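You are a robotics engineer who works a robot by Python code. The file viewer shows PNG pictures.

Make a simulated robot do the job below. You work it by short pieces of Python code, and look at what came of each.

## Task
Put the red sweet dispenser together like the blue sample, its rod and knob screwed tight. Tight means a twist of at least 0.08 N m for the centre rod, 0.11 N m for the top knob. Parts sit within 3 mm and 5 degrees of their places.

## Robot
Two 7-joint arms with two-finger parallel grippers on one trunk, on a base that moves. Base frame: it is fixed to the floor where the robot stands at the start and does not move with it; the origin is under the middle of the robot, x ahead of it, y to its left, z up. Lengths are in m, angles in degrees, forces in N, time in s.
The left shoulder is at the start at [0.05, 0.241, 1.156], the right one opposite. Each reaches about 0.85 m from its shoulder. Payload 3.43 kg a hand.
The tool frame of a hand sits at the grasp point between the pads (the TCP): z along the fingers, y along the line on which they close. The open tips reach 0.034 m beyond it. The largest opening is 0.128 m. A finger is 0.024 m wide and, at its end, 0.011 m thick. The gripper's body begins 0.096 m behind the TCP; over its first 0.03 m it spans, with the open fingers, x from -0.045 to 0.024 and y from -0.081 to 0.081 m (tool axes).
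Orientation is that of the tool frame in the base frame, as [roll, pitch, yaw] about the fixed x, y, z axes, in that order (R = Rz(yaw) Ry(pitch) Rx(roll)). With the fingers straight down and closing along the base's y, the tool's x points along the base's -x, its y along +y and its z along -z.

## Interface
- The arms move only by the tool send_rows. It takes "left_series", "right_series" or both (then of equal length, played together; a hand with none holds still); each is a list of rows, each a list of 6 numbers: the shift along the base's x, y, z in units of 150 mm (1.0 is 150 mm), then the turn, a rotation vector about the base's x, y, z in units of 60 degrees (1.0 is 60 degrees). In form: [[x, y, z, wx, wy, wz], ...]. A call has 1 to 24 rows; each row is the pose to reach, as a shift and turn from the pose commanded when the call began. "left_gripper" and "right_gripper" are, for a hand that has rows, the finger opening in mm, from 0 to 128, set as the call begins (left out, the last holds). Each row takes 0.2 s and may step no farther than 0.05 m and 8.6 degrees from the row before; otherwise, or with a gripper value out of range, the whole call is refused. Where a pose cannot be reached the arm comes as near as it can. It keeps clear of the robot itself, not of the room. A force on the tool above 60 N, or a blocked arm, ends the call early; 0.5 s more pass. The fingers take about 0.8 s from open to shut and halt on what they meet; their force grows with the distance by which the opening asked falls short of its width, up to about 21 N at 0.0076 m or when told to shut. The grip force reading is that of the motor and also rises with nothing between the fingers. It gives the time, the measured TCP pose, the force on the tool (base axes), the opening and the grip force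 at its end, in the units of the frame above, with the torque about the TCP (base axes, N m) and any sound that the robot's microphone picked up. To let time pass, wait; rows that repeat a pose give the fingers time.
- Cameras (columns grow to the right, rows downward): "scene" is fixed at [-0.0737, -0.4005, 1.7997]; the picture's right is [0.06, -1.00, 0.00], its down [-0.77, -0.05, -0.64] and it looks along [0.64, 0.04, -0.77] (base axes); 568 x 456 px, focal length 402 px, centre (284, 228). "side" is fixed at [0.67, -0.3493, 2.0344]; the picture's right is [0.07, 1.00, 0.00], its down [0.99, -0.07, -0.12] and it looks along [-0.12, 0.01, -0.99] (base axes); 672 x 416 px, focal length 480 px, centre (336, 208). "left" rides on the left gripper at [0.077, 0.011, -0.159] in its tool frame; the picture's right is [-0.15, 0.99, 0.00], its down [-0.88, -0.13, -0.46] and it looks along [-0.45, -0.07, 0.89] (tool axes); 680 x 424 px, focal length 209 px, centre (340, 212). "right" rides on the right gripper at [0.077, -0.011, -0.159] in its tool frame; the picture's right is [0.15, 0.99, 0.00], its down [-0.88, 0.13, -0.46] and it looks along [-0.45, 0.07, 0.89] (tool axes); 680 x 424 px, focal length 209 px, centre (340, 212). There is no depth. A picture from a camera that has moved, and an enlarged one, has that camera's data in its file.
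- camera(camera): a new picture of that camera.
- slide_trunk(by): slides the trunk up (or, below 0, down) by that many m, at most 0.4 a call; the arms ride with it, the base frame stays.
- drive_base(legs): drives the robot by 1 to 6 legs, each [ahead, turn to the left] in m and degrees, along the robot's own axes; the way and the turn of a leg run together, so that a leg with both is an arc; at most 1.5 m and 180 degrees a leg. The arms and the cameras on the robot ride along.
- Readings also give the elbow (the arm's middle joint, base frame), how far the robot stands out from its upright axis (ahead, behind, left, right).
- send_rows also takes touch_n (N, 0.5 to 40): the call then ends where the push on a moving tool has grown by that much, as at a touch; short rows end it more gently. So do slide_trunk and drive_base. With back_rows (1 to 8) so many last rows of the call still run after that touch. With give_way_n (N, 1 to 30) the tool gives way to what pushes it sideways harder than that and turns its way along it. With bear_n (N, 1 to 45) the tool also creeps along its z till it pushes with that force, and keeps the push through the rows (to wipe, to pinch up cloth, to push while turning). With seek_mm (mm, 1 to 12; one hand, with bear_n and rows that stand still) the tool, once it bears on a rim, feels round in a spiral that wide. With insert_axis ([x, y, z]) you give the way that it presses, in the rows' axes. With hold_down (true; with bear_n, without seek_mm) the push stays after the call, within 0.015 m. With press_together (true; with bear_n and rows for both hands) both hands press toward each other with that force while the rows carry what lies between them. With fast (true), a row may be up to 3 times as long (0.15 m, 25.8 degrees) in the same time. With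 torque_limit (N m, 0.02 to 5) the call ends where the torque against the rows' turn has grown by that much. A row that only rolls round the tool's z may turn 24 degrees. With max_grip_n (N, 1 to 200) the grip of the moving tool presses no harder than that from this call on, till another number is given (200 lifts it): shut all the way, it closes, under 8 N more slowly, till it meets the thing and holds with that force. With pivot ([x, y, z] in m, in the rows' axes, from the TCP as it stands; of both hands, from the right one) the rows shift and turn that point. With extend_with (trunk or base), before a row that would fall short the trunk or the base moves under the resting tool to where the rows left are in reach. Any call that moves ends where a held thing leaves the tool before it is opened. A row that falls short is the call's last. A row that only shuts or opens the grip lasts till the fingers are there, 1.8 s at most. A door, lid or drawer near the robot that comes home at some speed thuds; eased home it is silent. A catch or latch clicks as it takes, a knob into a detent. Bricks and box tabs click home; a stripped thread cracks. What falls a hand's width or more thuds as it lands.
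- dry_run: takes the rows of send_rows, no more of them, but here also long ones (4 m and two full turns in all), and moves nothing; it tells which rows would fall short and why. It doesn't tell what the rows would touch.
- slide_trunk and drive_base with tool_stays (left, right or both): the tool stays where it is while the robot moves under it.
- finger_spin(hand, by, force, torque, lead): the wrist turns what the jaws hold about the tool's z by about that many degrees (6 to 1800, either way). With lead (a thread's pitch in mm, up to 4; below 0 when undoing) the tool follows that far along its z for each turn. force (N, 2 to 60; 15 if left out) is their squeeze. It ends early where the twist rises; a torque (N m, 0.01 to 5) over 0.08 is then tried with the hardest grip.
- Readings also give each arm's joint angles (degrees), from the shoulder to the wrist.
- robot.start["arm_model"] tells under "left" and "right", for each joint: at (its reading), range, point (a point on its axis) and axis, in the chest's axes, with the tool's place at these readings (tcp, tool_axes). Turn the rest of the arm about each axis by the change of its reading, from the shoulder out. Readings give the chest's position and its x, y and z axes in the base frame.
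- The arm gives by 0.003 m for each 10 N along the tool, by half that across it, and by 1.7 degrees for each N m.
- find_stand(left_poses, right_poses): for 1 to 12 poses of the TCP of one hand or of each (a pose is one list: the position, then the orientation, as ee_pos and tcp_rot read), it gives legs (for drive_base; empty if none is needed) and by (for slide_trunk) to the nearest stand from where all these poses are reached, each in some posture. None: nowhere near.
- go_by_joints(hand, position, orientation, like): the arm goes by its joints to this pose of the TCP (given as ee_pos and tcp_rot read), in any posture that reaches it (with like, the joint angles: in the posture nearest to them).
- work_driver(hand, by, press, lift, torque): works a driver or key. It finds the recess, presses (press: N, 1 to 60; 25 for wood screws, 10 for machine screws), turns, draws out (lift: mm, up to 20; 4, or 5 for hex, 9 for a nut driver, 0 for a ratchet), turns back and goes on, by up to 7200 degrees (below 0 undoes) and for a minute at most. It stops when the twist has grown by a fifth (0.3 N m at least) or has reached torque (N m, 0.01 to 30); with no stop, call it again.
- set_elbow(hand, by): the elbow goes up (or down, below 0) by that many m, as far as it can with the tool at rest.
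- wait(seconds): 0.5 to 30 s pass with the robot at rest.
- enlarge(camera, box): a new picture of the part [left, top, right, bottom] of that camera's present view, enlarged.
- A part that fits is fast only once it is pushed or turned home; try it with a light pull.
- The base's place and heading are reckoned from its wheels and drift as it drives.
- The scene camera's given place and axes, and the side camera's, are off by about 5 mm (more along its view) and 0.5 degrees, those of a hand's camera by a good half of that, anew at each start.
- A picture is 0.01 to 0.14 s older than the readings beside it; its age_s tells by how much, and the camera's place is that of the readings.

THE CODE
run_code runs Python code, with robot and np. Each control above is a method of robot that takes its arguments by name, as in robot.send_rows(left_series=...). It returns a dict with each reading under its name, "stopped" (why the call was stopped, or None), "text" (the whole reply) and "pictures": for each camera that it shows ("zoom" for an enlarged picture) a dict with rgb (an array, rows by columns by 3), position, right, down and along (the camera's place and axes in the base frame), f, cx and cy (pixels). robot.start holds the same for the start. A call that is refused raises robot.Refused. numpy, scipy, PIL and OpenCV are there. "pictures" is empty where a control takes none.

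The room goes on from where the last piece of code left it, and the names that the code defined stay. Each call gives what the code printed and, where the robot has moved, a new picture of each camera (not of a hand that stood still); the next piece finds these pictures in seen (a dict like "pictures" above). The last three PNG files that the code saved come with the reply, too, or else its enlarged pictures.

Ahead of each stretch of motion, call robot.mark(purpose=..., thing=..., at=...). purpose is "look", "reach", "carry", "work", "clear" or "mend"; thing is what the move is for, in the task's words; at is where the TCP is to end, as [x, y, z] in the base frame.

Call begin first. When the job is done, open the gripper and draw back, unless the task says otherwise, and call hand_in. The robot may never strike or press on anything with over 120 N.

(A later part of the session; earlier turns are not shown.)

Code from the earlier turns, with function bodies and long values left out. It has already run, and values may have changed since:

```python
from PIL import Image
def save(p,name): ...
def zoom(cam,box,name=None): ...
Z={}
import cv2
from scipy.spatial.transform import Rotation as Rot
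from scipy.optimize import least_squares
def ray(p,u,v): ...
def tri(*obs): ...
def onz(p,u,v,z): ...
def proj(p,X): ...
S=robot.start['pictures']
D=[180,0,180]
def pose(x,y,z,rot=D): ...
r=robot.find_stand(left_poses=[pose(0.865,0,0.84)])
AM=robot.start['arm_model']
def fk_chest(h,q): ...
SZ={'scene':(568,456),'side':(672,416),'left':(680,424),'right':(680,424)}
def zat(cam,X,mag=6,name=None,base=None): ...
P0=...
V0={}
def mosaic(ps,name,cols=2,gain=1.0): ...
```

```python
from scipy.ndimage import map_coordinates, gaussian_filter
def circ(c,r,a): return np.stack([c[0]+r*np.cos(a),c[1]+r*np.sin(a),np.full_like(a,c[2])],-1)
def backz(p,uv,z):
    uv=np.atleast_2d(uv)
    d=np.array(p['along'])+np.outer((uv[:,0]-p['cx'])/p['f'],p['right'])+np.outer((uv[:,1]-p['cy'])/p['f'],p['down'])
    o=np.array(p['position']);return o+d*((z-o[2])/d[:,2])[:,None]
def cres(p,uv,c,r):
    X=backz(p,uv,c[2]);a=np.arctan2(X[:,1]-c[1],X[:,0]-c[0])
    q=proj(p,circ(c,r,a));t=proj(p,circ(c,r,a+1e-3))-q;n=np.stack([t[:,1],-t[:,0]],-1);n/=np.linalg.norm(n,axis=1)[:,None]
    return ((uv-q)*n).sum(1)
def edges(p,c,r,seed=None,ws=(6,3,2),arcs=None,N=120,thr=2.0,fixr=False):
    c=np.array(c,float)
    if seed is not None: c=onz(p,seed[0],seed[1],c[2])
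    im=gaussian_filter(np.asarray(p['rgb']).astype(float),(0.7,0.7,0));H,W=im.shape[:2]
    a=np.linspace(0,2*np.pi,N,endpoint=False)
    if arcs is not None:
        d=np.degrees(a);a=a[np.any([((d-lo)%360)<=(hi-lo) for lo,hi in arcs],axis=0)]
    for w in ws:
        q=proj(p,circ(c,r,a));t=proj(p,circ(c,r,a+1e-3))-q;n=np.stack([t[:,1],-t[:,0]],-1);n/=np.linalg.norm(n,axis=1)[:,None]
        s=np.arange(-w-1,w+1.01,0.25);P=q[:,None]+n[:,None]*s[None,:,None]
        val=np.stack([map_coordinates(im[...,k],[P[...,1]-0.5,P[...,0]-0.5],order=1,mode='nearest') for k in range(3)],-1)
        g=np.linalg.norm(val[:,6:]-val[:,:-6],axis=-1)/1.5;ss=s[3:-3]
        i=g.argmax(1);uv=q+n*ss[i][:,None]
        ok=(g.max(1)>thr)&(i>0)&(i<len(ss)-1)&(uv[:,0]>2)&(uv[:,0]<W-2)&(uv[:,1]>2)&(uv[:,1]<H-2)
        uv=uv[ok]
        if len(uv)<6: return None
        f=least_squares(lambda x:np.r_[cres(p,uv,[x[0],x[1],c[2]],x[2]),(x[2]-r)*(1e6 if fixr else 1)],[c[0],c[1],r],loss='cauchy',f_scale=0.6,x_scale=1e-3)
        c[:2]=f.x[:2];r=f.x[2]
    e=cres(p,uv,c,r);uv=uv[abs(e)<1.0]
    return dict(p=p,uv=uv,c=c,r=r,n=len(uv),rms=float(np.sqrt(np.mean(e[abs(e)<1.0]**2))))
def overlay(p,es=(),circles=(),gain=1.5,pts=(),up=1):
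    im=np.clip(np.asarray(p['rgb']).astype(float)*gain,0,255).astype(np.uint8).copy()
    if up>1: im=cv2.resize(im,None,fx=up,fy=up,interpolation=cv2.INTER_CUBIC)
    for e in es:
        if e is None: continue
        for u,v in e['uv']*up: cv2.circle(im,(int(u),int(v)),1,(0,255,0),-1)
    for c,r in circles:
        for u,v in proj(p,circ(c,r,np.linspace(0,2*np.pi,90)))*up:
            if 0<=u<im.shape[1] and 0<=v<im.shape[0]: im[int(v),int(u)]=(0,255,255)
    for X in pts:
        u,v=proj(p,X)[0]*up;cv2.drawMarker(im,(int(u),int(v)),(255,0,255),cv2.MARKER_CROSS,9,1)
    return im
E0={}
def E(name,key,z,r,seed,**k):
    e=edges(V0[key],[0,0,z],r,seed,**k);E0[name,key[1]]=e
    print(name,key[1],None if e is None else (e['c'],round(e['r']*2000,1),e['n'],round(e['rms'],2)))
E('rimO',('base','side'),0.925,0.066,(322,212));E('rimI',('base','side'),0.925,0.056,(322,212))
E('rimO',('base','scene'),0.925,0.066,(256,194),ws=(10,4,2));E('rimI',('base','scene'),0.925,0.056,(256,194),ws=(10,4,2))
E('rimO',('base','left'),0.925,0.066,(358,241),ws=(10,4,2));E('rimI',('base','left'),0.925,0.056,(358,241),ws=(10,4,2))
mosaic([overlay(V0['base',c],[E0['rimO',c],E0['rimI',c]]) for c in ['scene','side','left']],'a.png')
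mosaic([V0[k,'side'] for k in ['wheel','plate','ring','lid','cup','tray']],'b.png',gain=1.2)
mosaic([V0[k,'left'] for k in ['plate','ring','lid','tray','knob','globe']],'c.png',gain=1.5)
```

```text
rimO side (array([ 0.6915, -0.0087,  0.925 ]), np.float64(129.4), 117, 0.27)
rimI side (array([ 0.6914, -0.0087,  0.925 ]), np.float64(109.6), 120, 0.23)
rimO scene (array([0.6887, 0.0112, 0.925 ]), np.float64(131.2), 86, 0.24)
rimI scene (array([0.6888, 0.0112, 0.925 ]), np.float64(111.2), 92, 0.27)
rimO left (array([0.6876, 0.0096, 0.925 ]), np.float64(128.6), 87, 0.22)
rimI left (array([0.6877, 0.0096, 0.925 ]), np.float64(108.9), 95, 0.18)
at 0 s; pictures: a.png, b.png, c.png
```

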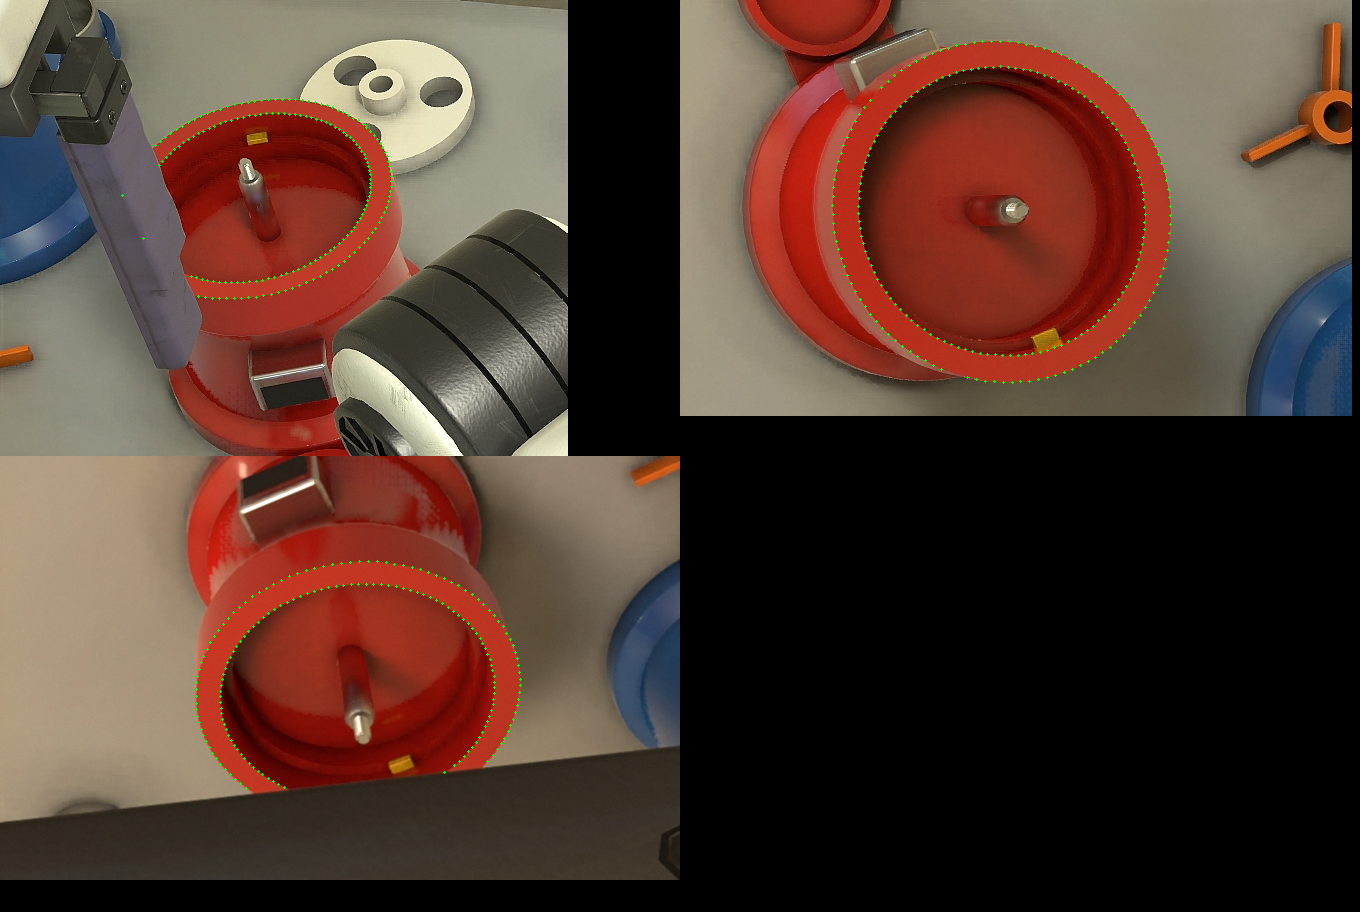

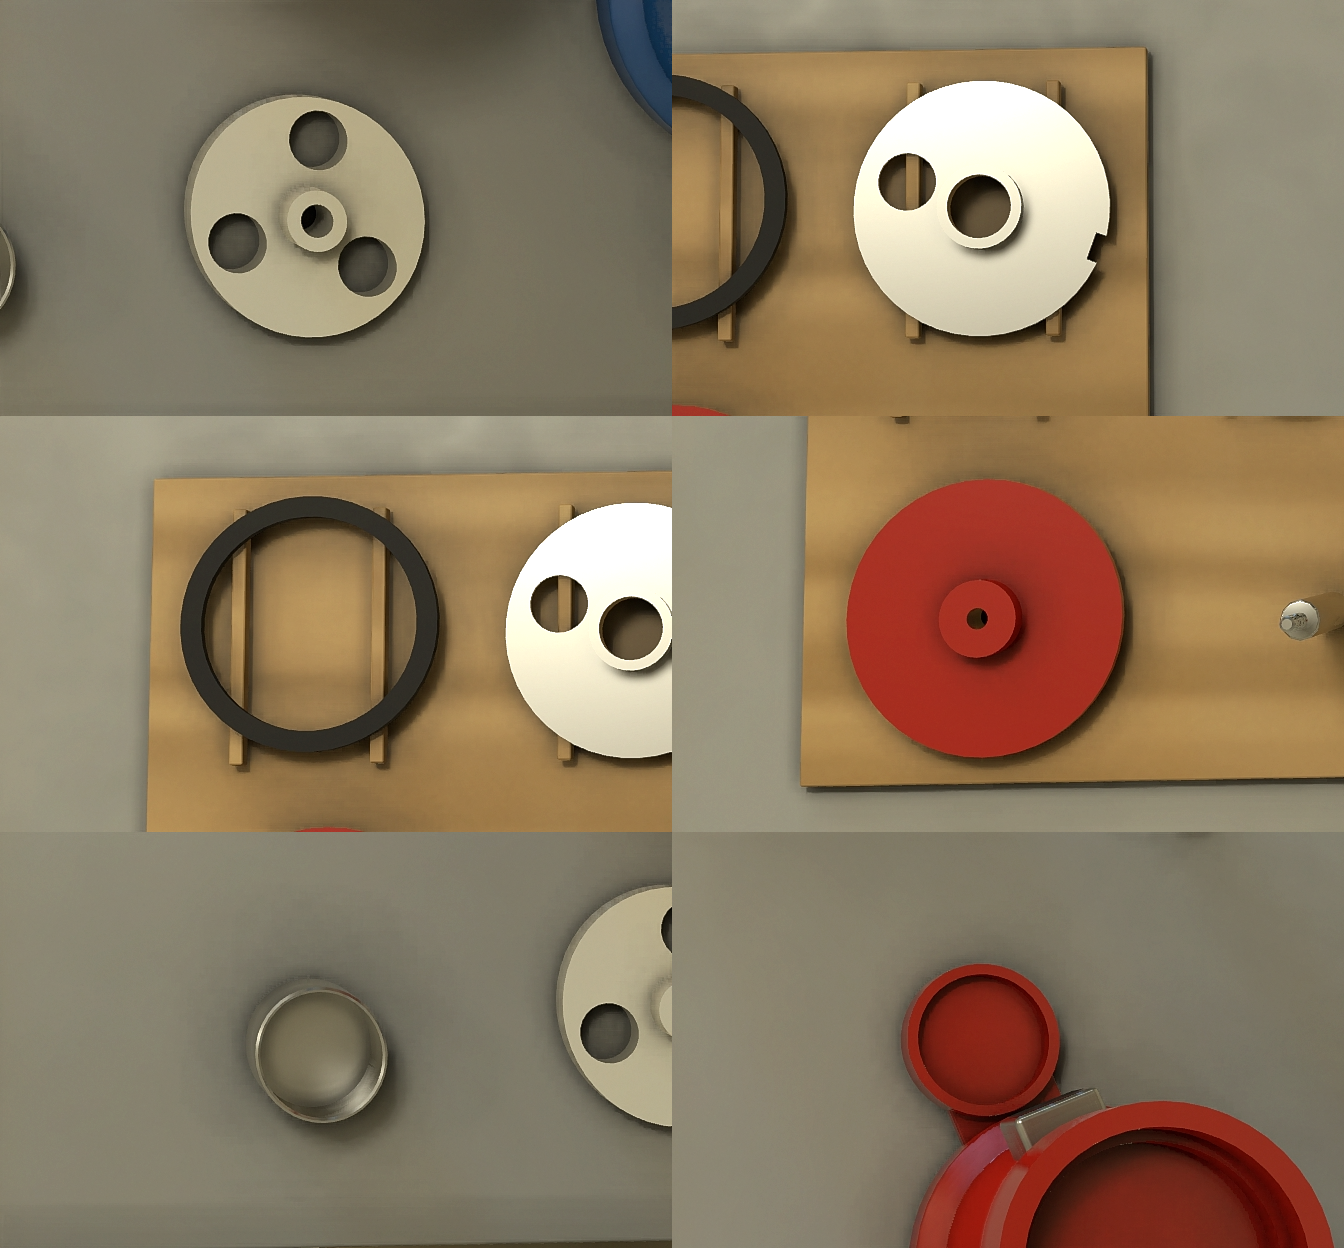

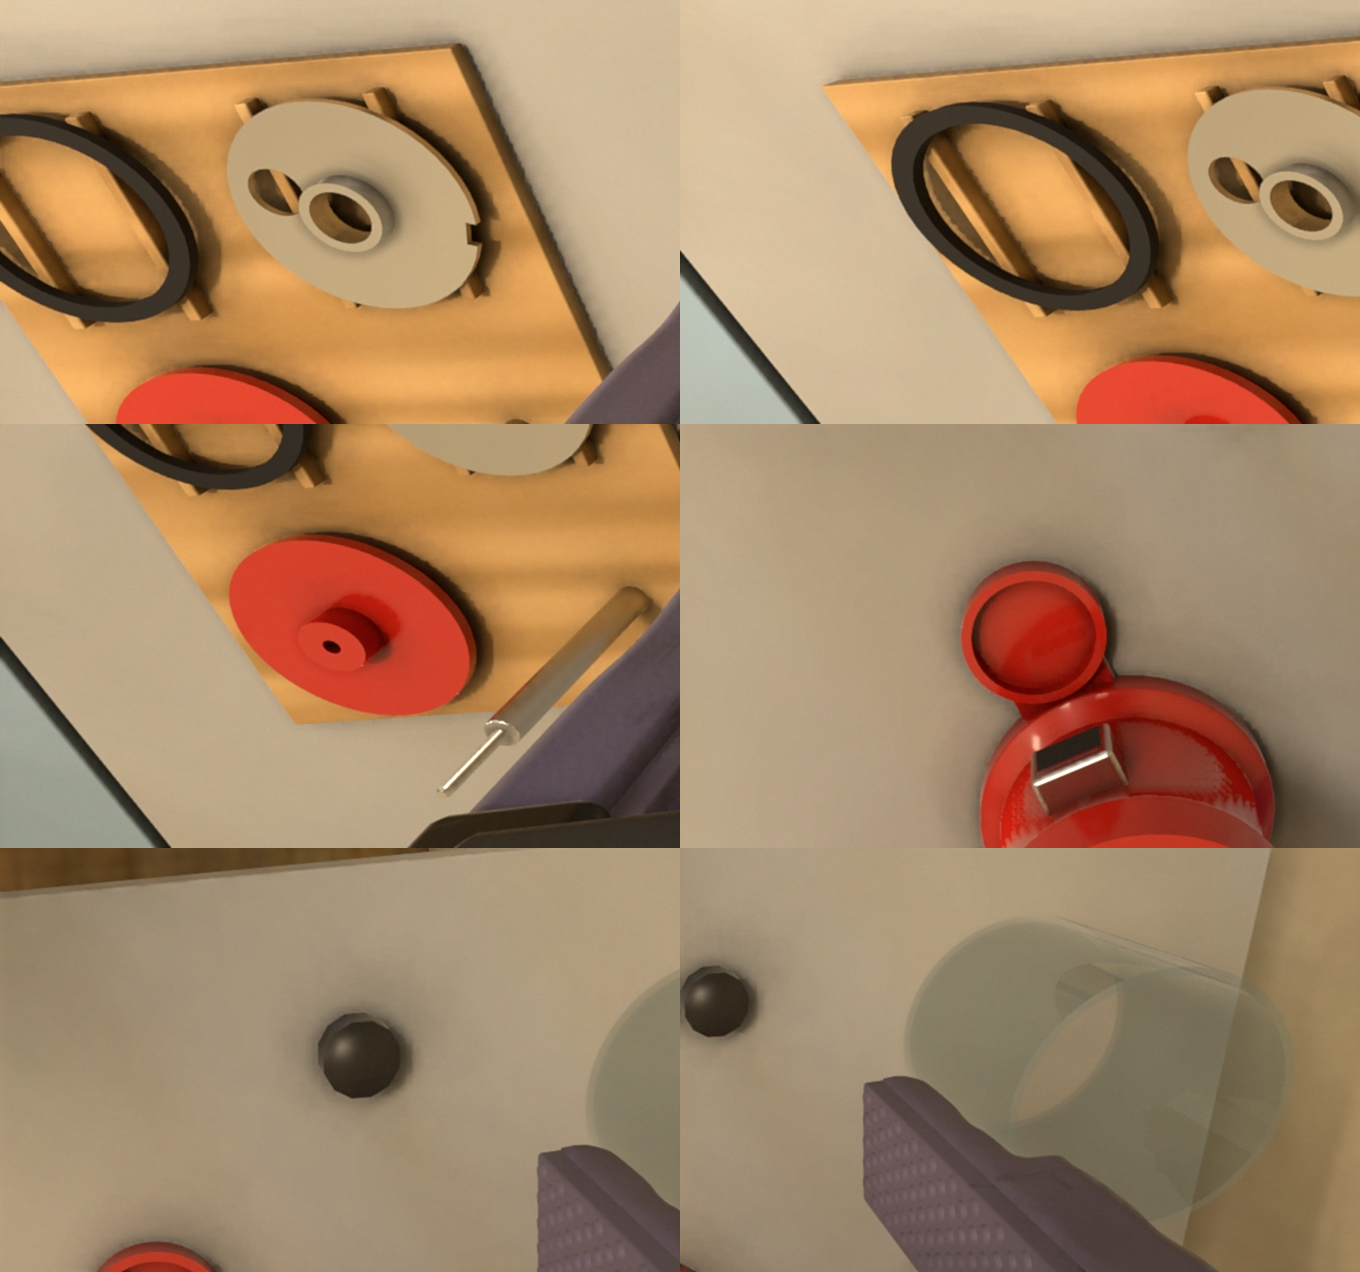

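```python
W8=dict(ws=(8,3,2));W4=dict(ws=(4,2,1.5))
E('wheelD',('wheel','side'),0.805,0.050,(308,217),**W4);E('wheelH',('wheel','side'),0.817,0.0125,(317,221),**W4);E('wheelB',('wheel','side'),0.817,0.0068,(317,221),**W4)
E('wheelD',('base','scene'),0.805,0.050,(387,101),**W4);E('wheelH',('base','scene'),0.817,0.0125,(381,84),**W4);E('wheelB',('base','scene'),0.817,0.0068,(381,84),**W4)
E('plateD',('plate','side'),0.806,0.054,(310,208),**W4);E('plateB',('plate','side'),0.816,0.0135,(307,206),**W4);E('plateH',('plate','side'),0.816,0.018,(307,206),**W4)
E('plateD',('plate','scene'),0.806,0.054,(268,228),**W4);E('plateB',('plate','scene'),0.816,0.0135,(269,218),**W4);E('plateH',('plate','scene'),0.816,0.018,(269,218),**W4)
E('plateD',('plate','left'),0.806,0.054,(355,208),**W8);E('plateB',('plate','left'),0.816,0.0135,(340,217),**W4);E('plateH',('plate','left'),0.816,0.018,(340,217),**W4)
E('ringO',('ring','side'),0.806,0.054,(309,208),**W4);E('ringI',('ring','side'),0.806,0.045,(309,208),**W4)
E('ringO',('ring','scene'),0.806,0.054,(269,222),**W4);E('ringI',('ring','scene'),0.806,0.045,(269,222),**W4)
E('ringO',('ring','left'),0.806,0.054,(344,212),**W8);E('ringI',('ring','left'),0.806,0.045,(344,212),**W8)
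E('lidD',('lid','side'),0.806,0.058,(313,202),**W4);E('lidH',('lid','side'),0.82,0.016,(305,202),**W4);E('lidB',('lid','side'),0.82,0.0043,(305,202),**W4)
E('lidD',('lid','scene'),0.806,0.058,(266,228),**W4);E('lidH',('lid','scene'),0.82,0.016,(270,213),**W4);E('lidB',('lid','scene'),0.82,0.0043,(270,213),**W4)
E('lidD',('lid','left'),0.806,0.058,(353,207),**W8);E('lidH',('lid','left'),0.82,0.016,(331,222),**W4);E('lidB',('lid','left'),0.82,0.0043,(331,222),**W4)
E('trayO',('tray','side'),0.80,0.0325,(311,208),**W4);E('trayI',('tray','side'),0.80,0.028,(311,208),**W4)
E('trayO',('tray','left'),0.80,0.0325,(354,215),**W4);E('trayI',('tray','left'),0.80,0.028,(354,215),**W4)
E('cupO',('cup','side'),0.825,0.027,(321,224),**W4)
E('stirH',('stir','side'),0.812,0.0113,(317,212),**W4);E('stirB',('stir','side'),0.812,0.0065,(317,212),**W4)
E('stirH',('stir','scene'),0.812,0.0113,(255,221),**W4);E('stirB',('stir','scene'),0.812,0.0065,(255,221),**W4)
E('knobT',('knob','left'),0.812,0.015,(360,213),**W4);E('knobT',('knob','scene'),0.812,0.015,(257,223),**W4)
def show(keys,name,gain=1.3,EE=None,cols=2):
    EE=EE or E0
    mosaic([overlay(V0[k],[e for e in EE.values() if e and e['p'] is V0[k]],gain=gain) for k in keys],name,cols=cols)
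show([('plate','scene'),('plate','left'),('ring','scene'),('ring','left'),('lid','scene'),('lid','left')],'a.png')
show([('base','scene'),('wheel','side'),('cup','scene'),('knob','side'),('globe','scene'),('globe','side')],'b.png',gain=1.6)
```

```text
wheelD side (array([ 0.8676, -0.01  ,  0.805 ]), np.float64(97.5), 120, 0.24)
wheelH side (array([ 0.8678, -0.0097,  0.817 ]), np.float64(24.7), 119, 0.19)
wheelB side (array([ 0.8679, -0.0096,  0.817 ]), np.float64(13.3), 120, 0.14)
wheelD scene (array([0.8709, 0.0124, 0.805 ]), np.float64(98.9), 91, 0.22)
wheelH scene (array([0.8719, 0.0127, 0.817 ]), np.float64(25.1), 118, 0.18)
wheelB scene (array([0.8719, 0.0127, 0.817 ]), np.float64(13.5), 120, 0.11)
plateD side (array([ 0.5612, -0.5299,  0.806 ]), np.float64(109.4), 119, 0.2)
plateB side (array([ 0.5614, -0.5296,  0.816 ]), np.float64(26.9), 120, 0.16)
plateH side (array([ 0.5615, -0.5295,  0.816 ]), np.float64(35.8), 84, 0.22)
plateD scene (array([ 0.5655, -0.5114,  0.806 ]), np.float64(109.6), 115, 0.2)
plateB scene (array([ 0.5645, -0.5113,  0.816 ]), np.float64(27.1), 120, 0.13)
plateH scene (array([ 0.5644, -0.5113,  0.816 ]), np.float64(35.9), 119, 0.19)
plateD left (array([ 0.5647, -0.5163,  0.806 ]), np.float64(109.6), 117, 0.23)
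plateB left (array([ 0.5641, -0.5148,  0.816 ]), np.float64(26.8), 120, 0.17)
plateH left (array([ 0.5641, -0.5147,  0.816 ]), np.float64(35.9), 120, 0.18)
ringO side (array([ 0.548 , -0.6682,  0.806 ]), np.float64(109.7), 106, 0.27)
ringI side (array([ 0.5481, -0.6682,  0.806 ]), np.float64(91.9), 106, 0.25)
ringO scene (array([ 0.5535, -0.6495,  0.806 ]), np.float64(109.6), 108, 0.26)
ringI scene (array([ 0.5535, -0.6495,  0.806 ]), np.float64(91.9), 109, 0.26)
ringO left (array([ 0.5523, -0.6563,  0.806 ]), np.float64(109.7), 107, 0.19)
ringI left (array([ 0.5523, -0.6564,  0.806 ]), np.float64(91.9), 112, 0.28)
lidD side (array([ 0.6931, -0.6678,  0.806 ]), np.float64(116.0), 108, 0.26)
lidH side (array([ 0.6931, -0.6672,  0.82  ]), np.float64(32.0), 120, 0.14)
lidB side (array([ 0.6931, -0.6673,  0.82  ]), np.float64(8.7), 120, 0.15)
lidD scene (array([ 0.6983, -0.6492,  0.806 ]), np.float64(116.0), 109, 0.26)
lidH scene (array([ 0.6967, -0.6488,  0.82  ]), np.float64(31.9), 120, 0.14)
lidB scene (array([ 0.6967, -0.6488,  0.82  ]), np.float64(8.6), 120, 0.14)
lidD left (array([ 0.6972, -0.6551,  0.806 ]), np.float64(115.9), 120, 0.23)
lidH left (array([ 0.6959, -0.6526,  0.82  ]), np.float64(32.0), 118, 0.2)
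lidB left (array([ 0.696 , -0.6527,  0.82  ]), np.float64(8.2), 120, 0.13)
trayO side (array([ 0.5899, -0.0382,  0.8   ]), np.float64(65.4), 120, 0.25)
trayI side (array([ 0.5899, -0.0383,  0.8   ]), np.float64(56.3), 120, 0.19)
trayO left (array([ 0.5937, -0.022 ,  0.8   ]), np.float64(66.1), 119, 0.22)
trayI left (array([ 0.5937, -0.0221,  0.8   ]), np.float64(56.6), 120, 0.15)
cupO side (array([ 0.8729, -0.1643,  0.825 ]), np.float64(53.2), 102, 0.41)
stirH side (array([0.6652, 0.1728, 0.812 ]), np.float64(22.6), 119, 0.19)
stirB side (array([0.6652, 0.1728, 0.812 ]), np.float64(13.2), 120, 0.14)
stirH scene (array([0.6643, 0.1967, 0.812 ]), np.float64(22.9), 120, 0.17)
stirB scene (array([0.6644, 0.1967, 0.812 ]), np.float64(13.5), 120, 0.14)
knobT left (array([0.4871, 0.0757, 0.812 ]), np.float64(30.7), 107, 0.37)
knobT scene (array([0.4859, 0.0789, 0.812 ]), np.float64(31.2), 117, 0.36)
at 0 s; pictures: a.png, b.png
```

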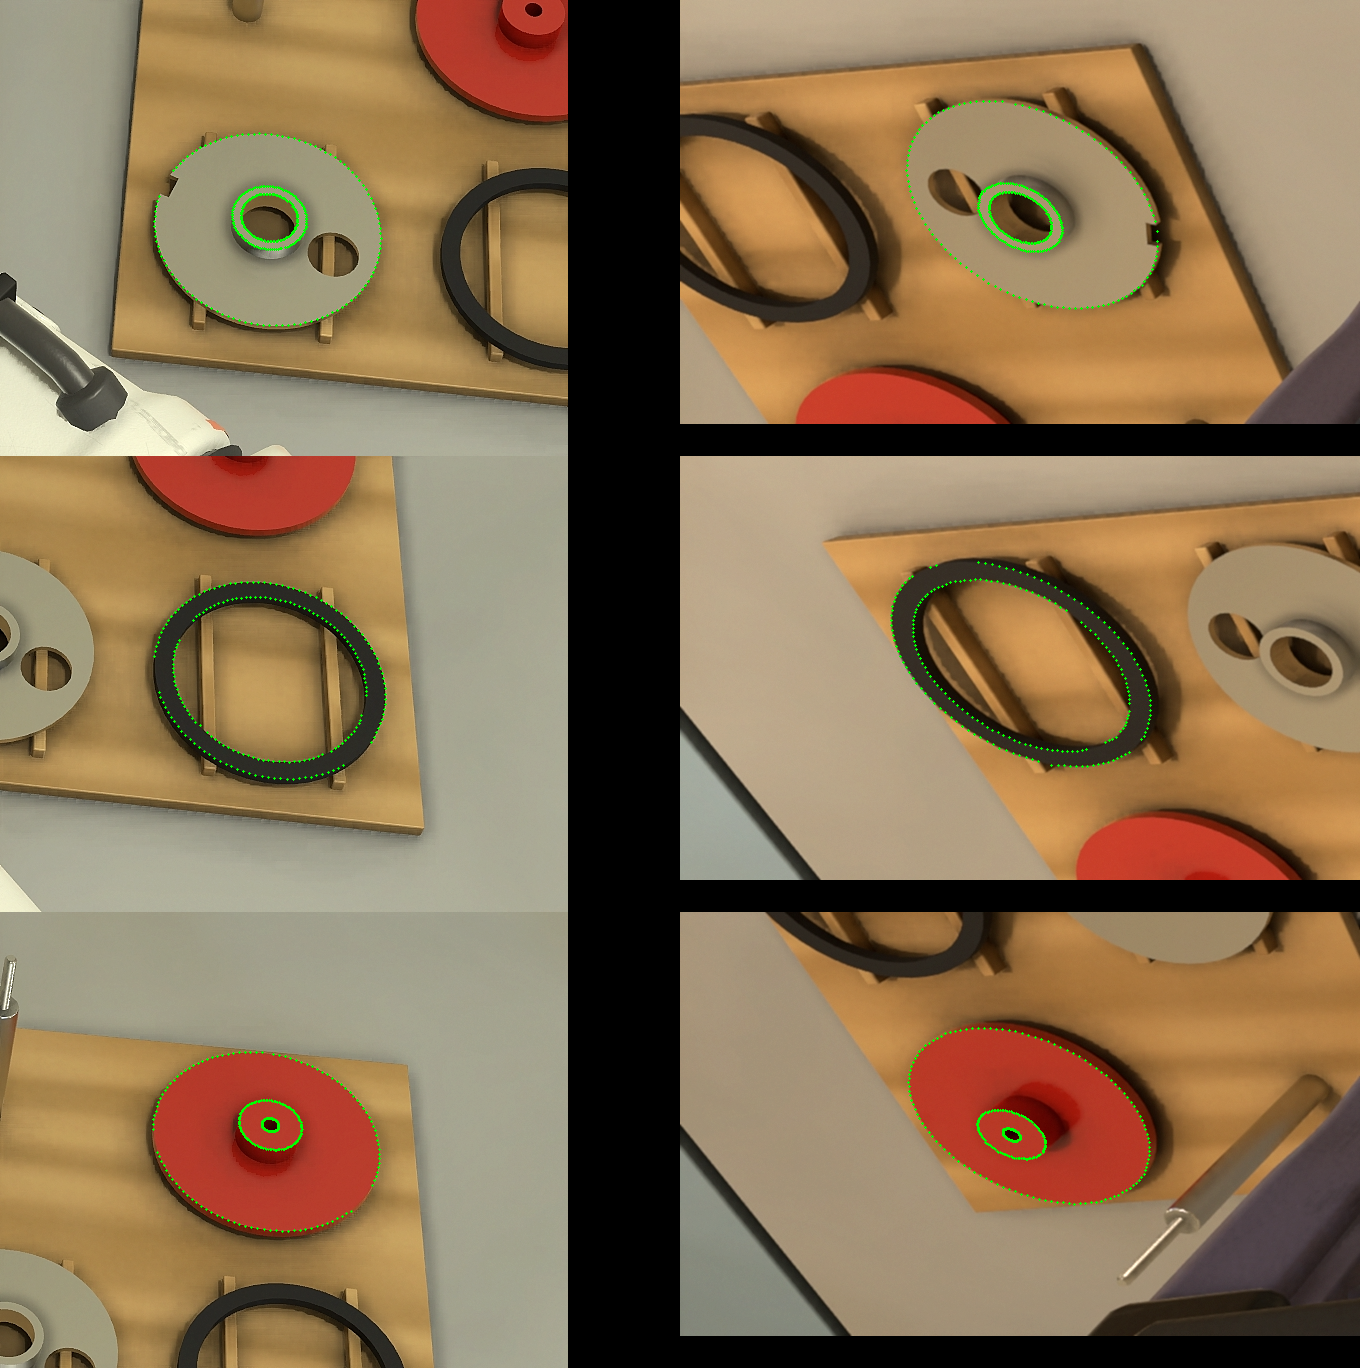

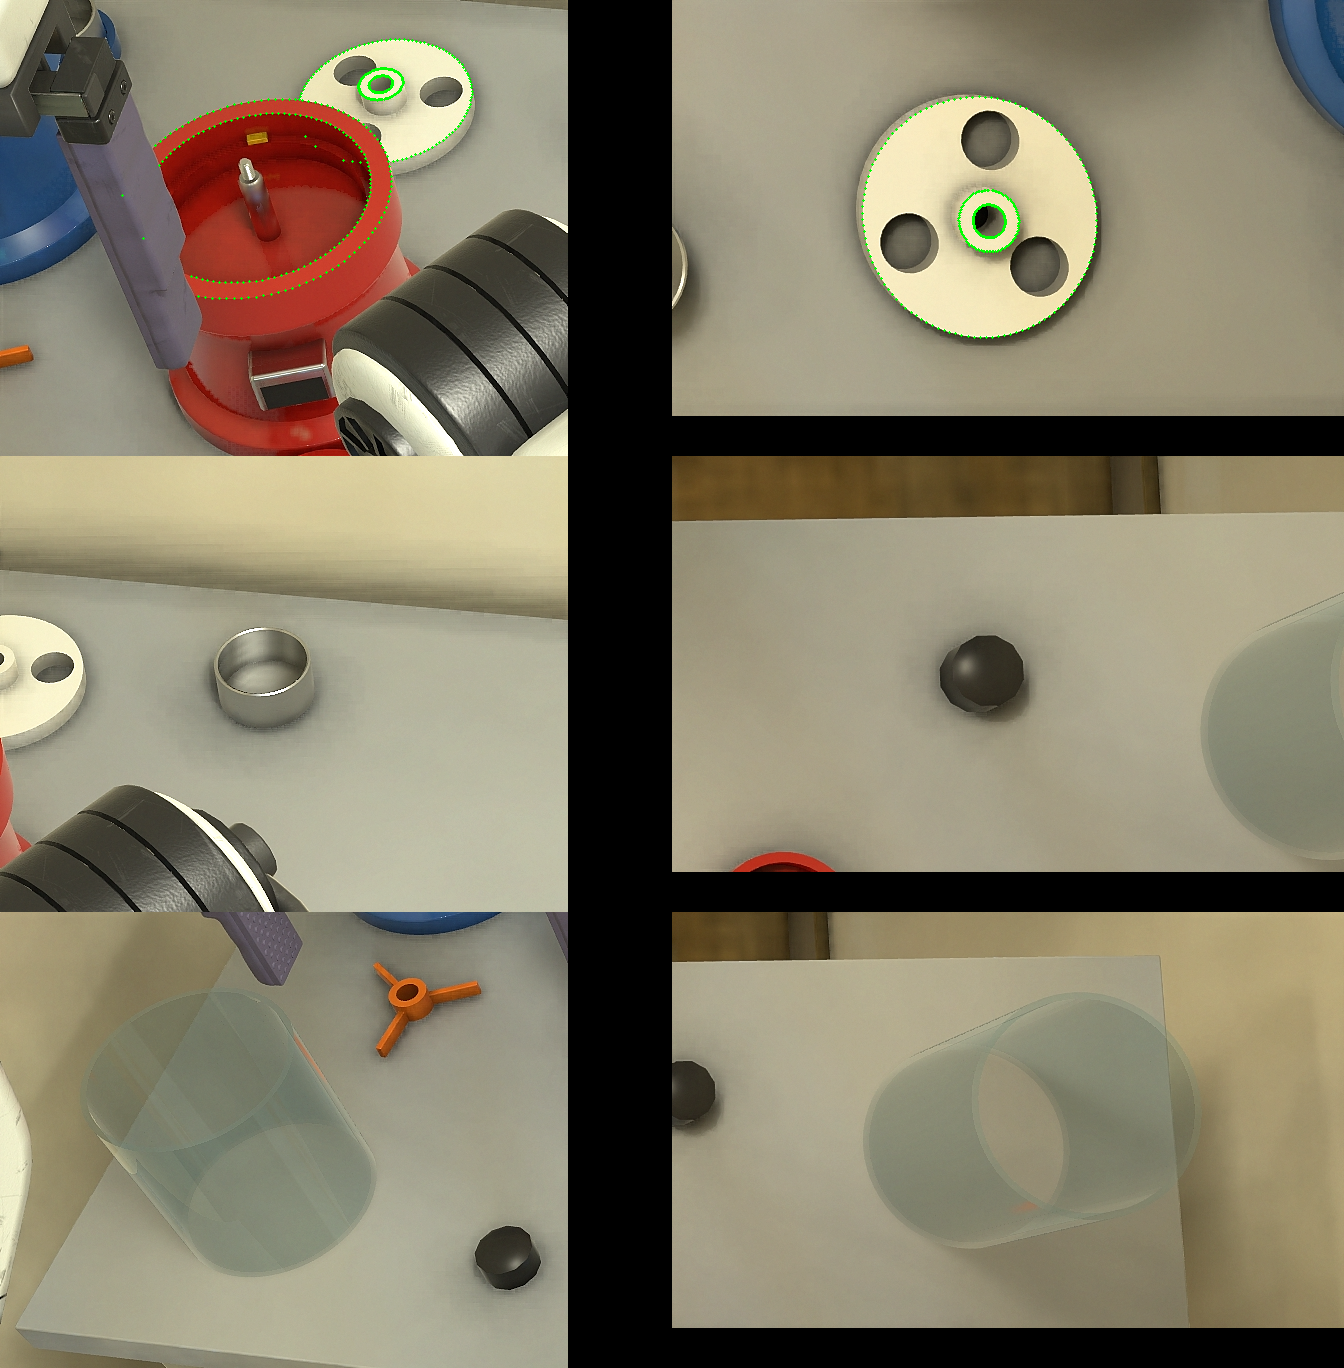

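```python
E('cupO',('cup','scene'),0.825,0.027,(263,206),**W4)
E('knobT',('knob','side'),0.812,0.015,(315,215),**W4)
E('globeT',('globe','side'),0.915,0.054,(414,193),thr=0.8,**W4);E('globeT',('globe','scene'),0.915,0.054,(187,159),thr=0.8,**W8);E('globeT',('globe','left'),0.915,0.054,(468,253),thr=0.8,**W8)
E('globeB',('globe','side'),0.792,0.054,(295,234),thr=0.8,**W4);E('globeB',('globe','scene'),0.792,0.054,(281,286),thr=0.8,**W8);E('globeB',('globe','left'),0.792,0.054,(334,178),thr=0.8,**W8)
show([('globe','scene'),('globe','side'),('globe','left'),('cup','scene')],'a.png',gain=1.6)
DEF={'rimO':('base','rim'),'rimI':('base','rim'),'wheelD':('wheel','wheelD'),'wheelH':('wheel','wheelH'),'wheelB':('wheel','wheelH'),
'plateD':('plate','plateD'),'plateB':('plate','plateH'),'plateH':('plate','plateH'),'ringO':('ring','ring'),'ringI':('ring','ring'),
'lidD':('lid','lidD'),'lidH':('lid','lidH'),'lidB':('lid','lidH'),'trayO':('tray','tray'),'trayI':('tray','tray'),'cupO':('cup','cup'),
'stirH':('stir','stir'),'stirB':('stir','stir'),'knobT':('knob','knob'),'globeT':('globe','globeT'),'globeB':('globe','table')}
PAR={};PRI={};OBS=[]
d2=np.radians
def addp(k,v,s=None):
    if k not in PAR:
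        PAR[k]=np.array(v,float).ravel()
        if s is not None: PRI[k]=(PAR[k].copy(),np.array(s,float))
for c in['scene','side']: addp('m:'+c,np.zeros(6),[.005,.005,.008]+[d2(.5)]*3)
for c in['left','right']: addp('m:'+c,np.zeros(6),[.003,.003,.004]+[d2(.3)]*3)
addp('odo:0',np.zeros(3),[1e-5,1e-5,1e-5])
def ckeys(p):
    k=['m:'+p['cam'],'odo:%d'%p.get('stand',0)]
    if 'stop' in p: k.append('s:'+p['stop'])
    return k
def corr(p,P=None):
    P=P or PAR;q=dict(p)
    R=np.array([p['right'],p['down'],p['along']]).T;t=np.array(p['position'],float)
    U,_,Vt=np.linalg.svd(R);R=U@Vt
    m=P['m:'+p['cam']];t=t+R@m[:3];R=R@cv2.Rodrigues(m[3:])[0]
    if 'stop' in p and 's:'+p['stop'] in P:
        s=P['s:'+p['stop']];Rs=cv2.Rodrigues(s[3:])[0];c=p['tcp'];t=c+Rs@(t-c)+s[:3];R=Rs@R
    o=P['odo:%d'%p.get('stand',0)];Ro=cv2.Rodrigues(np.array([0,0,o[2]]))[0];t=Ro@t+[o[0],o[1],0];R=Ro@R
    q.update(position=t,right=R[:,0],down=R[:,1],along=R[:,2]);return q
def addobs(name,e,p=None,sig=0.25):
    ob,lv=DEF[name][:2];p=p or e['p'];rn=DEF[name][2] if len(DEF[name])>2 else name
    addp('xy:'+ob,e['c'][:2],[.1,.1]);addp('z:'+lv,[e['c'][2]],[.05]);addp('r:'+rn,[e['r']],[.01])
    uv=e['uv'][::2];w=1/(sig*np.sqrt(len(uv)/8))
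    def f(P): return w*cres(corr(p,P),uv,[*P['xy:'+ob],P['z:'+lv][0]],P['r:'+rn][0])
    OBS.append(dict(name=name,p=p,keys=ckeys(p)+['xy:'+ob,'z:'+lv,'r:'+rn],f=f,w=w))
def addpt(name,p,uv,X0,sig=0.7):
    addp('p:'+name,X0,[.1]*3);uv=np.array(uv,float)
    OBS.append(dict(name=name,p=p,keys=ckeys(p)+['p:'+name],f=lambda P:(proj(corr(p,P),P['p:'+name])[0]-uv)/sig,w=1/sig))
def solve(it=4):
    global COV,IDX
    IDX={};n=0
    for k,v in PAR.items(): IDX[k]=np.arange(n,n+len(v));n+=len(v)
    for _ in range(it):
        H=np.zeros((n,n));g=np.zeros(n)
        for k,(m,s) in PRI.items(): i=IDX[k];H[i,i]+=1/s**2;g[i]+=(PAR[k]-m)/s**2
        for o in OBS:
            r0=o['f'](PAR);J=[];ii=[]
            for k in o['keys']:
                for j in range(len(PAR[k])):
                    PAR[k][j]+=1e-6;J.append((o['f'](PAR)-r0)/1e-6);PAR[k][j]-=1e-6;ii.append(IDX[k][j])
            J=np.array(J);H[np.ix_(ii,ii)]+=J@J.T;g[ii]+=J@r0;o['rms']=np.sqrt(np.mean(r0**2))/o['w']
        dx=-np.linalg.solve(H,g)
        for k in PAR: PAR[k]+=dx[IDX[k]]
        if abs(dx).max()<2e-5: break
    COV=np.linalg.inv(H)
def rep(pre):
    for k in PAR:
        if any(k.startswith(x) for x in pre): print(k,np.round(PAR[k]*1000*(2 if k[:2]=='r:' else 1),1),'+-',np.round(np.sqrt(np.diag(COV)[IDX[k]])*1000,1))
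for (n,c),e in E0.items():
    if e and e['n']>40: addobs(n,e)
solve();rep(['m:','xy','z:','r:']);print([(o['name'],o['p']['cam'],round(o['rms'],2)) for o in OBS if o['rms']>0.4])
```

```text
cupO scene (array([ 0.8722, -0.144 ,  0.825 ]), np.float64(50.8), 117, 0.31)
knobT side (array([0.4869, 0.0572, 0.812 ]), np.float64(30.8), 112, 0.4)
globeT side (array([0.5236, 0.2107, 0.915 ]), np.float64(108.5), 113, 0.36)
globeT scene (array([0.5283, 0.2341, 0.915 ]), np.float64(107.4), 69, 0.43)
globeT left (array([0.5263, 0.2282, 0.915 ]), np.float64(107.1), 63, 0.41)
globeB side (array([0.5239, 0.2068, 0.792 ]), np.float64(107.9), 101, 0.36)
globeB scene (array([0.5238, 0.2302, 0.792 ]), np.float64(106.8), 87, 0.43)
globeB left (array([0.5244, 0.2246, 0.792 ]), np.float64(105.5), 79, 0.42)
m:scene [ 0.1 -0.4  1.  -1.1  4.7 -0.3] +- [3.1 2.6 4.8 0.5 2.3 2.7]
m:side [ 3.5 -1.8 -4.6 -4.7  8.4  0. ] +- [2.9 3.1 5.  0.5 0.6 3.5]
m:left [-1.5  0.2  0.9 -1.3  2.1  1.1] +- [2.5 2.4 3.1 0.4 1.7 3.2]
m:right [0. 0. 0. 0. 0. 0.] +- [3.  3.  4.  5.2 5.2 5.2]
xy:base [697.2   9.3] +- [3.4 2.8]
z:rim [914.4] +- [4.5]
r:rimO [131.9] +- [0.4]
r:rimI [111.7] +- [0.4]
xy:wheel [876.2   7.6] +- [4.2 3.1]
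z:wheelD [797.9] +- [5.1]
r:wheelD [99.] +- [0.3]
z:wheelH [810.9] +- [5.]
r:wheelH [25.] +- [0.1]
r:wheelB [13.3] +- [0.1]
xy:plate [ 566.2 -517.2] +- [3.1 3.4]
z:plateD [804.] +- [5.1]
r:plateD [109.7] +- [0.4]
z:plateH [812.5] +- [5.]
r:plateB [27.] +- [0.1]
r:plateH [36.] +- [0.1]
xy:ring [ 553.1 -655.3] +- [3.3 4.1]
z:ring [805.4] +- [5.1]
r:ringO [109.6] +- [0.4]
r:ringI [91.8] +- [0.3]
xy:lid [ 698.5 -655.5] +- [3.7 4.3]
z:lidD [804.5] +- [5.1]
r:lidD [116.1] +- [0.4]
z:lidH [816.6] +- [5.]
r:lidH [32.] +- [0.1]
r:lidB [8.5] +- [0.]
xy:tray [595.4 -22.6] +- [3.  2.6]
z:tray [798.7] +- [5.1]
r:trayO [66.] +- [0.2]
r:trayI [56.7] +- [0.2]
xy:cup [ 881.9 -148.2] +- [4.2 3. ]
z:cup [813.5] +- [5.]
r:cupO [53.3] +- [0.2]
xy:stir [671.3 194.7] +- [3.5 3.4]
z:stir [801.6] +- [5.1]
r:stirH [23.1] +- [0.1]
r:stirB [13.5] +- [0.1]
xy:knob [490.5  76.3] +- [2.7 2.8]
z:knob [803.2] +- [5.1]
r:knobT [31.3] +- [0.1]
xy:globe [528.2 228. ] +- [3.  3.4]
z:globeT [913.9] +- [4.5]
r:globeT [108.2] +- [0.4]
z:table [783.6] +- [5.2]
r:globeB [108.1] +- [0.4]
[('rimO', 'scene', np.float64(0.47)), ('rimI', 'scene', np.float64(0.52)), ('rimI', 'left', np.float64(0.49)), ('wheelD', 'side', np.float64(0.82)), ('wheelH', 'side', np.float64(0.74)), ('wheelB', 'side', np.float64(1.6)), ('wheelD', 'scene', np.float64(0.62)), ('wheelH', 'scene', np.float64(2.68)), ('wheelB', 'scene', np.float64(2.89)), ('plateB', 'side', np.float64(0.83)), ('plateH', 'side', np.float64(0.7)), ('plateB', 'scene', np.float64(0.79)), ('plateH', 'scene', np.float64(0.56)), ('plateB', 'left', np.float64(0.57)), ('plateH', 'left', np.float64(0.53)), ('ringO', 'side', np.float64(0.44)), ('ringI', 'side', np.float64(0.44)), ('lidD', 'side', np.float64(0.62)), ('lidH', 'side', np.float64(1.15)), ('lidB', 'side', np.float64(3.54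)), ('lidD', 'scene', np.float64(0.6)), ('lidH', 'scene', np.float64(1.32)), ('lidB', 'scene', np.float64(2.72)), ('lidH', 'left', np.float64(1.35)), ('lidB', 'left', np.float64(2.28)), ('trayO', 'left', np.float64(0.42)), ('cupO', 'side', np.float64(1.53)), ('stirH', 'side', np.float64(0.69)), ('stirB', 'side', np.float64(1.01)), ('stirH', 'scene', np.float64(0.78)), ('stirB', 'scene', np.float64(0.96)), ('knobT', 'left', np.float64(0.61)), ('knobT', 'scene', np.float64(0.55)), ('cupO', 'scene', np.float64(1.35)), ('knobT', 'side', np.float64(0.75)), ('globeT', 'side', np.float64(1.68)), ('globeT', 'scene', np.float64(1.25)), ('globeT', 'left', np.float64(1.02)), ('globeB', 'side', np.float64(1.55)), ('globeB', 'scene', np.float64(0.87)), ('globeB', 'left', np.float64(0.96))]
at 0 s; pictures: a.png
```

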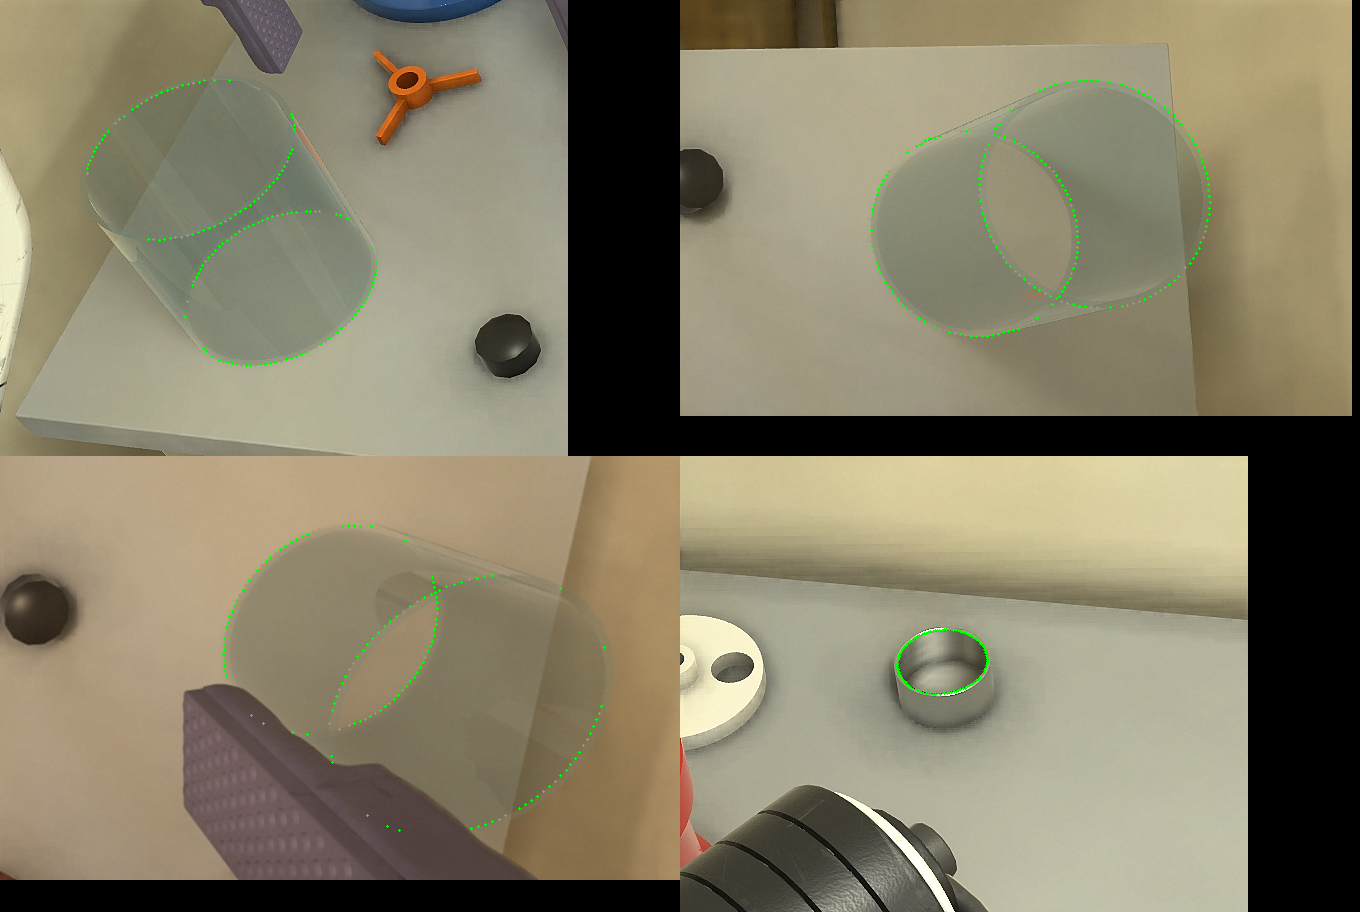

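```python
OBS[:]=[o for o in OBS if not(o['name'].startswith('globe') and o['p']['cam']!='side')]
for n in['globeT','globeB']:
    for c in['scene','left']: addobs(n,E0[n,c],sig=1.5)
OBS[:]=[o for o in OBS if o['name']!='cupO']
for c in['scene','side']: addobs('cupO',E0['cupO',c],sig=1.5)
solve(20);rep(['m:','xy','z:','r:']);print([(o['name'],o['p']['cam'],round(float(o['rms']),2)) for o in OBS if o['rms']>0.33])
```

```text
m:scene [-0.6 -2.8  1.4 -3.4  5.4 -1.8] +- [3.1 2.6 4.8 0.5 2.3 2.8]
m:side [ 1.7 -1.4 -3.9 -3.1  9.2 -0.3] +- [2.9 3.1 5.  0.6 0.7 3.5]
m:left [-1.1 -0.6  1.1 -1.  -0.8 -0.5] +- [2.5 2.4 3.1 0.5 1.7 3.2]
m:right [0. 0. 0. 0. 0. 0.] +- [3.  3.  4.  5.2 5.2 5.2]
xy:base [695.6   8.4] +- [3.4 2.8]
z:rim [914.6] +- [4.5]
r:rimO [131.7] +- [0.4]
r:rimI [111.5] +- [0.4]
xy:wheel [874.3   6.8] +- [4.2 3.1]
z:wheelD [797.7] +- [5.1]
r:wheelD [98.9] +- [0.3]
z:wheelH [810.8] +- [5.1]
r:wheelH [25.1] +- [0.1]
r:wheelB [13.5] +- [0.1]
xy:plate [ 564.8 -517.4] +- [3.1 3.5]
z:plateD [805.9] +- [5.1]
r:plateD [109.6] +- [0.4]
z:plateH [814.4] +- [5.]
r:plateB [27.] +- [0.1]
r:plateH [36.] +- [0.1]
xy:ring [ 551.8 -655.2] +- [3.3 4.1]
z:ring [807.8] +- [5.1]
r:ringO [109.4] +- [0.4]
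r:ringI [91.7] +- [0.3]
xy:lid [ 696.8 -655.3] +- [3.7 4.3]
z:lidD [806.8] +- [5.1]
r:lidD [115.9] +- [0.4]
z:lidH [818.9] +- [5.]
r:lidH [32.] +- [0.1]
r:lidB [8.6] +- [0.]
xy:tray [593.7 -23.6] +- [3.  2.6]
z:tray [799.6] +- [5.1]
r:trayO [65.9] +- [0.2]
r:trayI [56.6] +- [0.2]
xy:cup [ 880. -149.] +- [4.2 3. ]
z:cup [813.8] +- [5.1]
r:cupO [53.3] +- [0.3]
xy:stir [669.5 193.7] +- [3.5 3.4]
z:stir [801.7] +- [5.1]
r:stirH [23.] +- [0.1]
r:stirB [13.5] +- [0.1]
xy:knob [488.9  75. ] +- [2.8 2.8]
z:knob [804.3] +- [5.1]
r:knobT [31.2] +- [0.1]
xy:globe [526.4 227.2] +- [3.  3.4]
z:globeT [914.] +- [4.5]
r:globeT [109.5] +- [0.4]
z:table [783.8] +- [5.2]
r:globeB [109.5] +- [0.4]
[('ringI', 'left', 0.34), ('lidB', 'left', 0.35), ('knobT', 'left', 0.38), ('knobT', 'scene', 0.38), ('knobT', 'side', 0.41), ('globeT', 'scene', 2.55), ('globeT', 'left', 3.08), ('globeB', 'scene', 2.24), ('globeB', 'left', 3.25), ('cupO', 'scene', 1.62), ('cupO', 'side', 1.06)]
at 0 s; pictures: none, as the robot has not moved
```

```python
C=lambda k,c:corr(V0[k,c])
def zaxis(p,u,v,xy):
    o,d=ray(p,u,v);t=((np.array(xy)-o[:2])@d[:2])/(d[:2]@d[:2]);X=o+t*d;return round(X[2],4),np.round((X[:2]-xy)*1000,1)
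B=PAR['xy:base'].copy()
print('stud top',zaxis(C('base','scene'),246,163,B),zaxis(C('base','left'),363,281,B))
print('shoulder',zaxis(C('base','scene'),251,179,B),zaxis(C('base','left'),360,265,B))
print('floor',zaxis(C('base','scene'),269,233,B),zaxis(C('base','left'),351,200,B))
K=tri((C('base','scene'),257,136),(C('base','side'),367,340),(C('base','left'),402,310))[0];print('key',K,np.degrees(np.arctan2(*(K[:2]-B)[::-1])),np.linalg.norm(K[:2]-B))
print('tray dir',np.degrees(np.arctan2(*(PAR['xy:tray']-B)[::-1])),np.linalg.norm(PAR['xy:tray']-B))
Rt=tri((C('rod','scene'),280,137),(C('rod','side'),284,214),(C('lid','left'),442,368));print('rod top',Rt)
print('rod shoulder',zaxis(C('rod','scene'),272,185,Rt[0][:2]),zaxis(C('lid','left'),502,308,Rt[0][:2]),'bottom',zaxis(C('rod','scene'),253,304,Rt[0][:2]),zaxis(C('lid','left'),636,174,Rt[0][:2]))
print('board',tri((C('plate','scene'),111,348),(C('plate','side'),473,48),(C('plate','left'),454,45)))
ps=C('sample','side')
for nm,z,r,seed,arcs in[('lid',1.04,0.058,(481,247),None),('knob',1.07,0.0156,(534,255),None),('rimO',0.9146,0.0659,(288,216),[(170,370)])]:
    e=edges(ps,[0,0,z],r,seed,ws=(8,3,2),arcs=arcs);print(nm,e['c'],e['r']*2000,e['n'],e['rms'])
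cs=[([*B,z],r) for z,r in[(0.9146,.0558),(0.899,.0558),(0.899,.0505),(0.885,.0505)]]
mosaic([overlay(C('base',c),circles=cs,gain=2.2,up=2)[100:800,250:1100] for c in['scene','side','left']]+[overlay(C('base','scene'),gain=2.2,up=2)[100:800,250:1100]],'a.png')
```

```text
stud top (np.float64(0.938), array([ 0.3, -0.5])) (np.float64(0.9382), array([ 0. , -0.2]))
shoulder (np.float64(0.9266), array([ 0.2, -0.3])) (np.float64(0.9287), array([ 0. , -0.4]))
floor (np.float64(0.8864), array([-0.,  0.])) (np.float64(0.887), array([-0. ,  0.1]))
key [0.7473 0.0246 0.9011] 17.371217402874937 0.054108108325980564
tray dir -162.55417343581612 0.10685902415145039
rod top (array([ 0.705 , -0.511 ,  0.9277]), array([0.0003, 0.0003, 0.0004]))
rod shoulder (np.float64(0.8919), array([0.1, 0.4])) (np.float64(0.8918), array([0., 0.])) bottom (np.float64(0.7948), array([0. , 0.3])) (np.float64(0.7942), array([1. , 0.7]))
board (array([ 0.4995, -0.4436,  0.7931]), array([0.0012, 0.0007, 0.0013]))
lid [0.7996 0.2156 1.04  ] 118.10316614781601 72 0.5148398428661306
knob [0.7997 0.217  1.07  ] 31.270203975184423 109 0.4405271655300009
rimO [0.7995 0.2157 0.9146] 131.84936746214942 60 0.30701661080421455
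at 0 s; pictures: a.png
```

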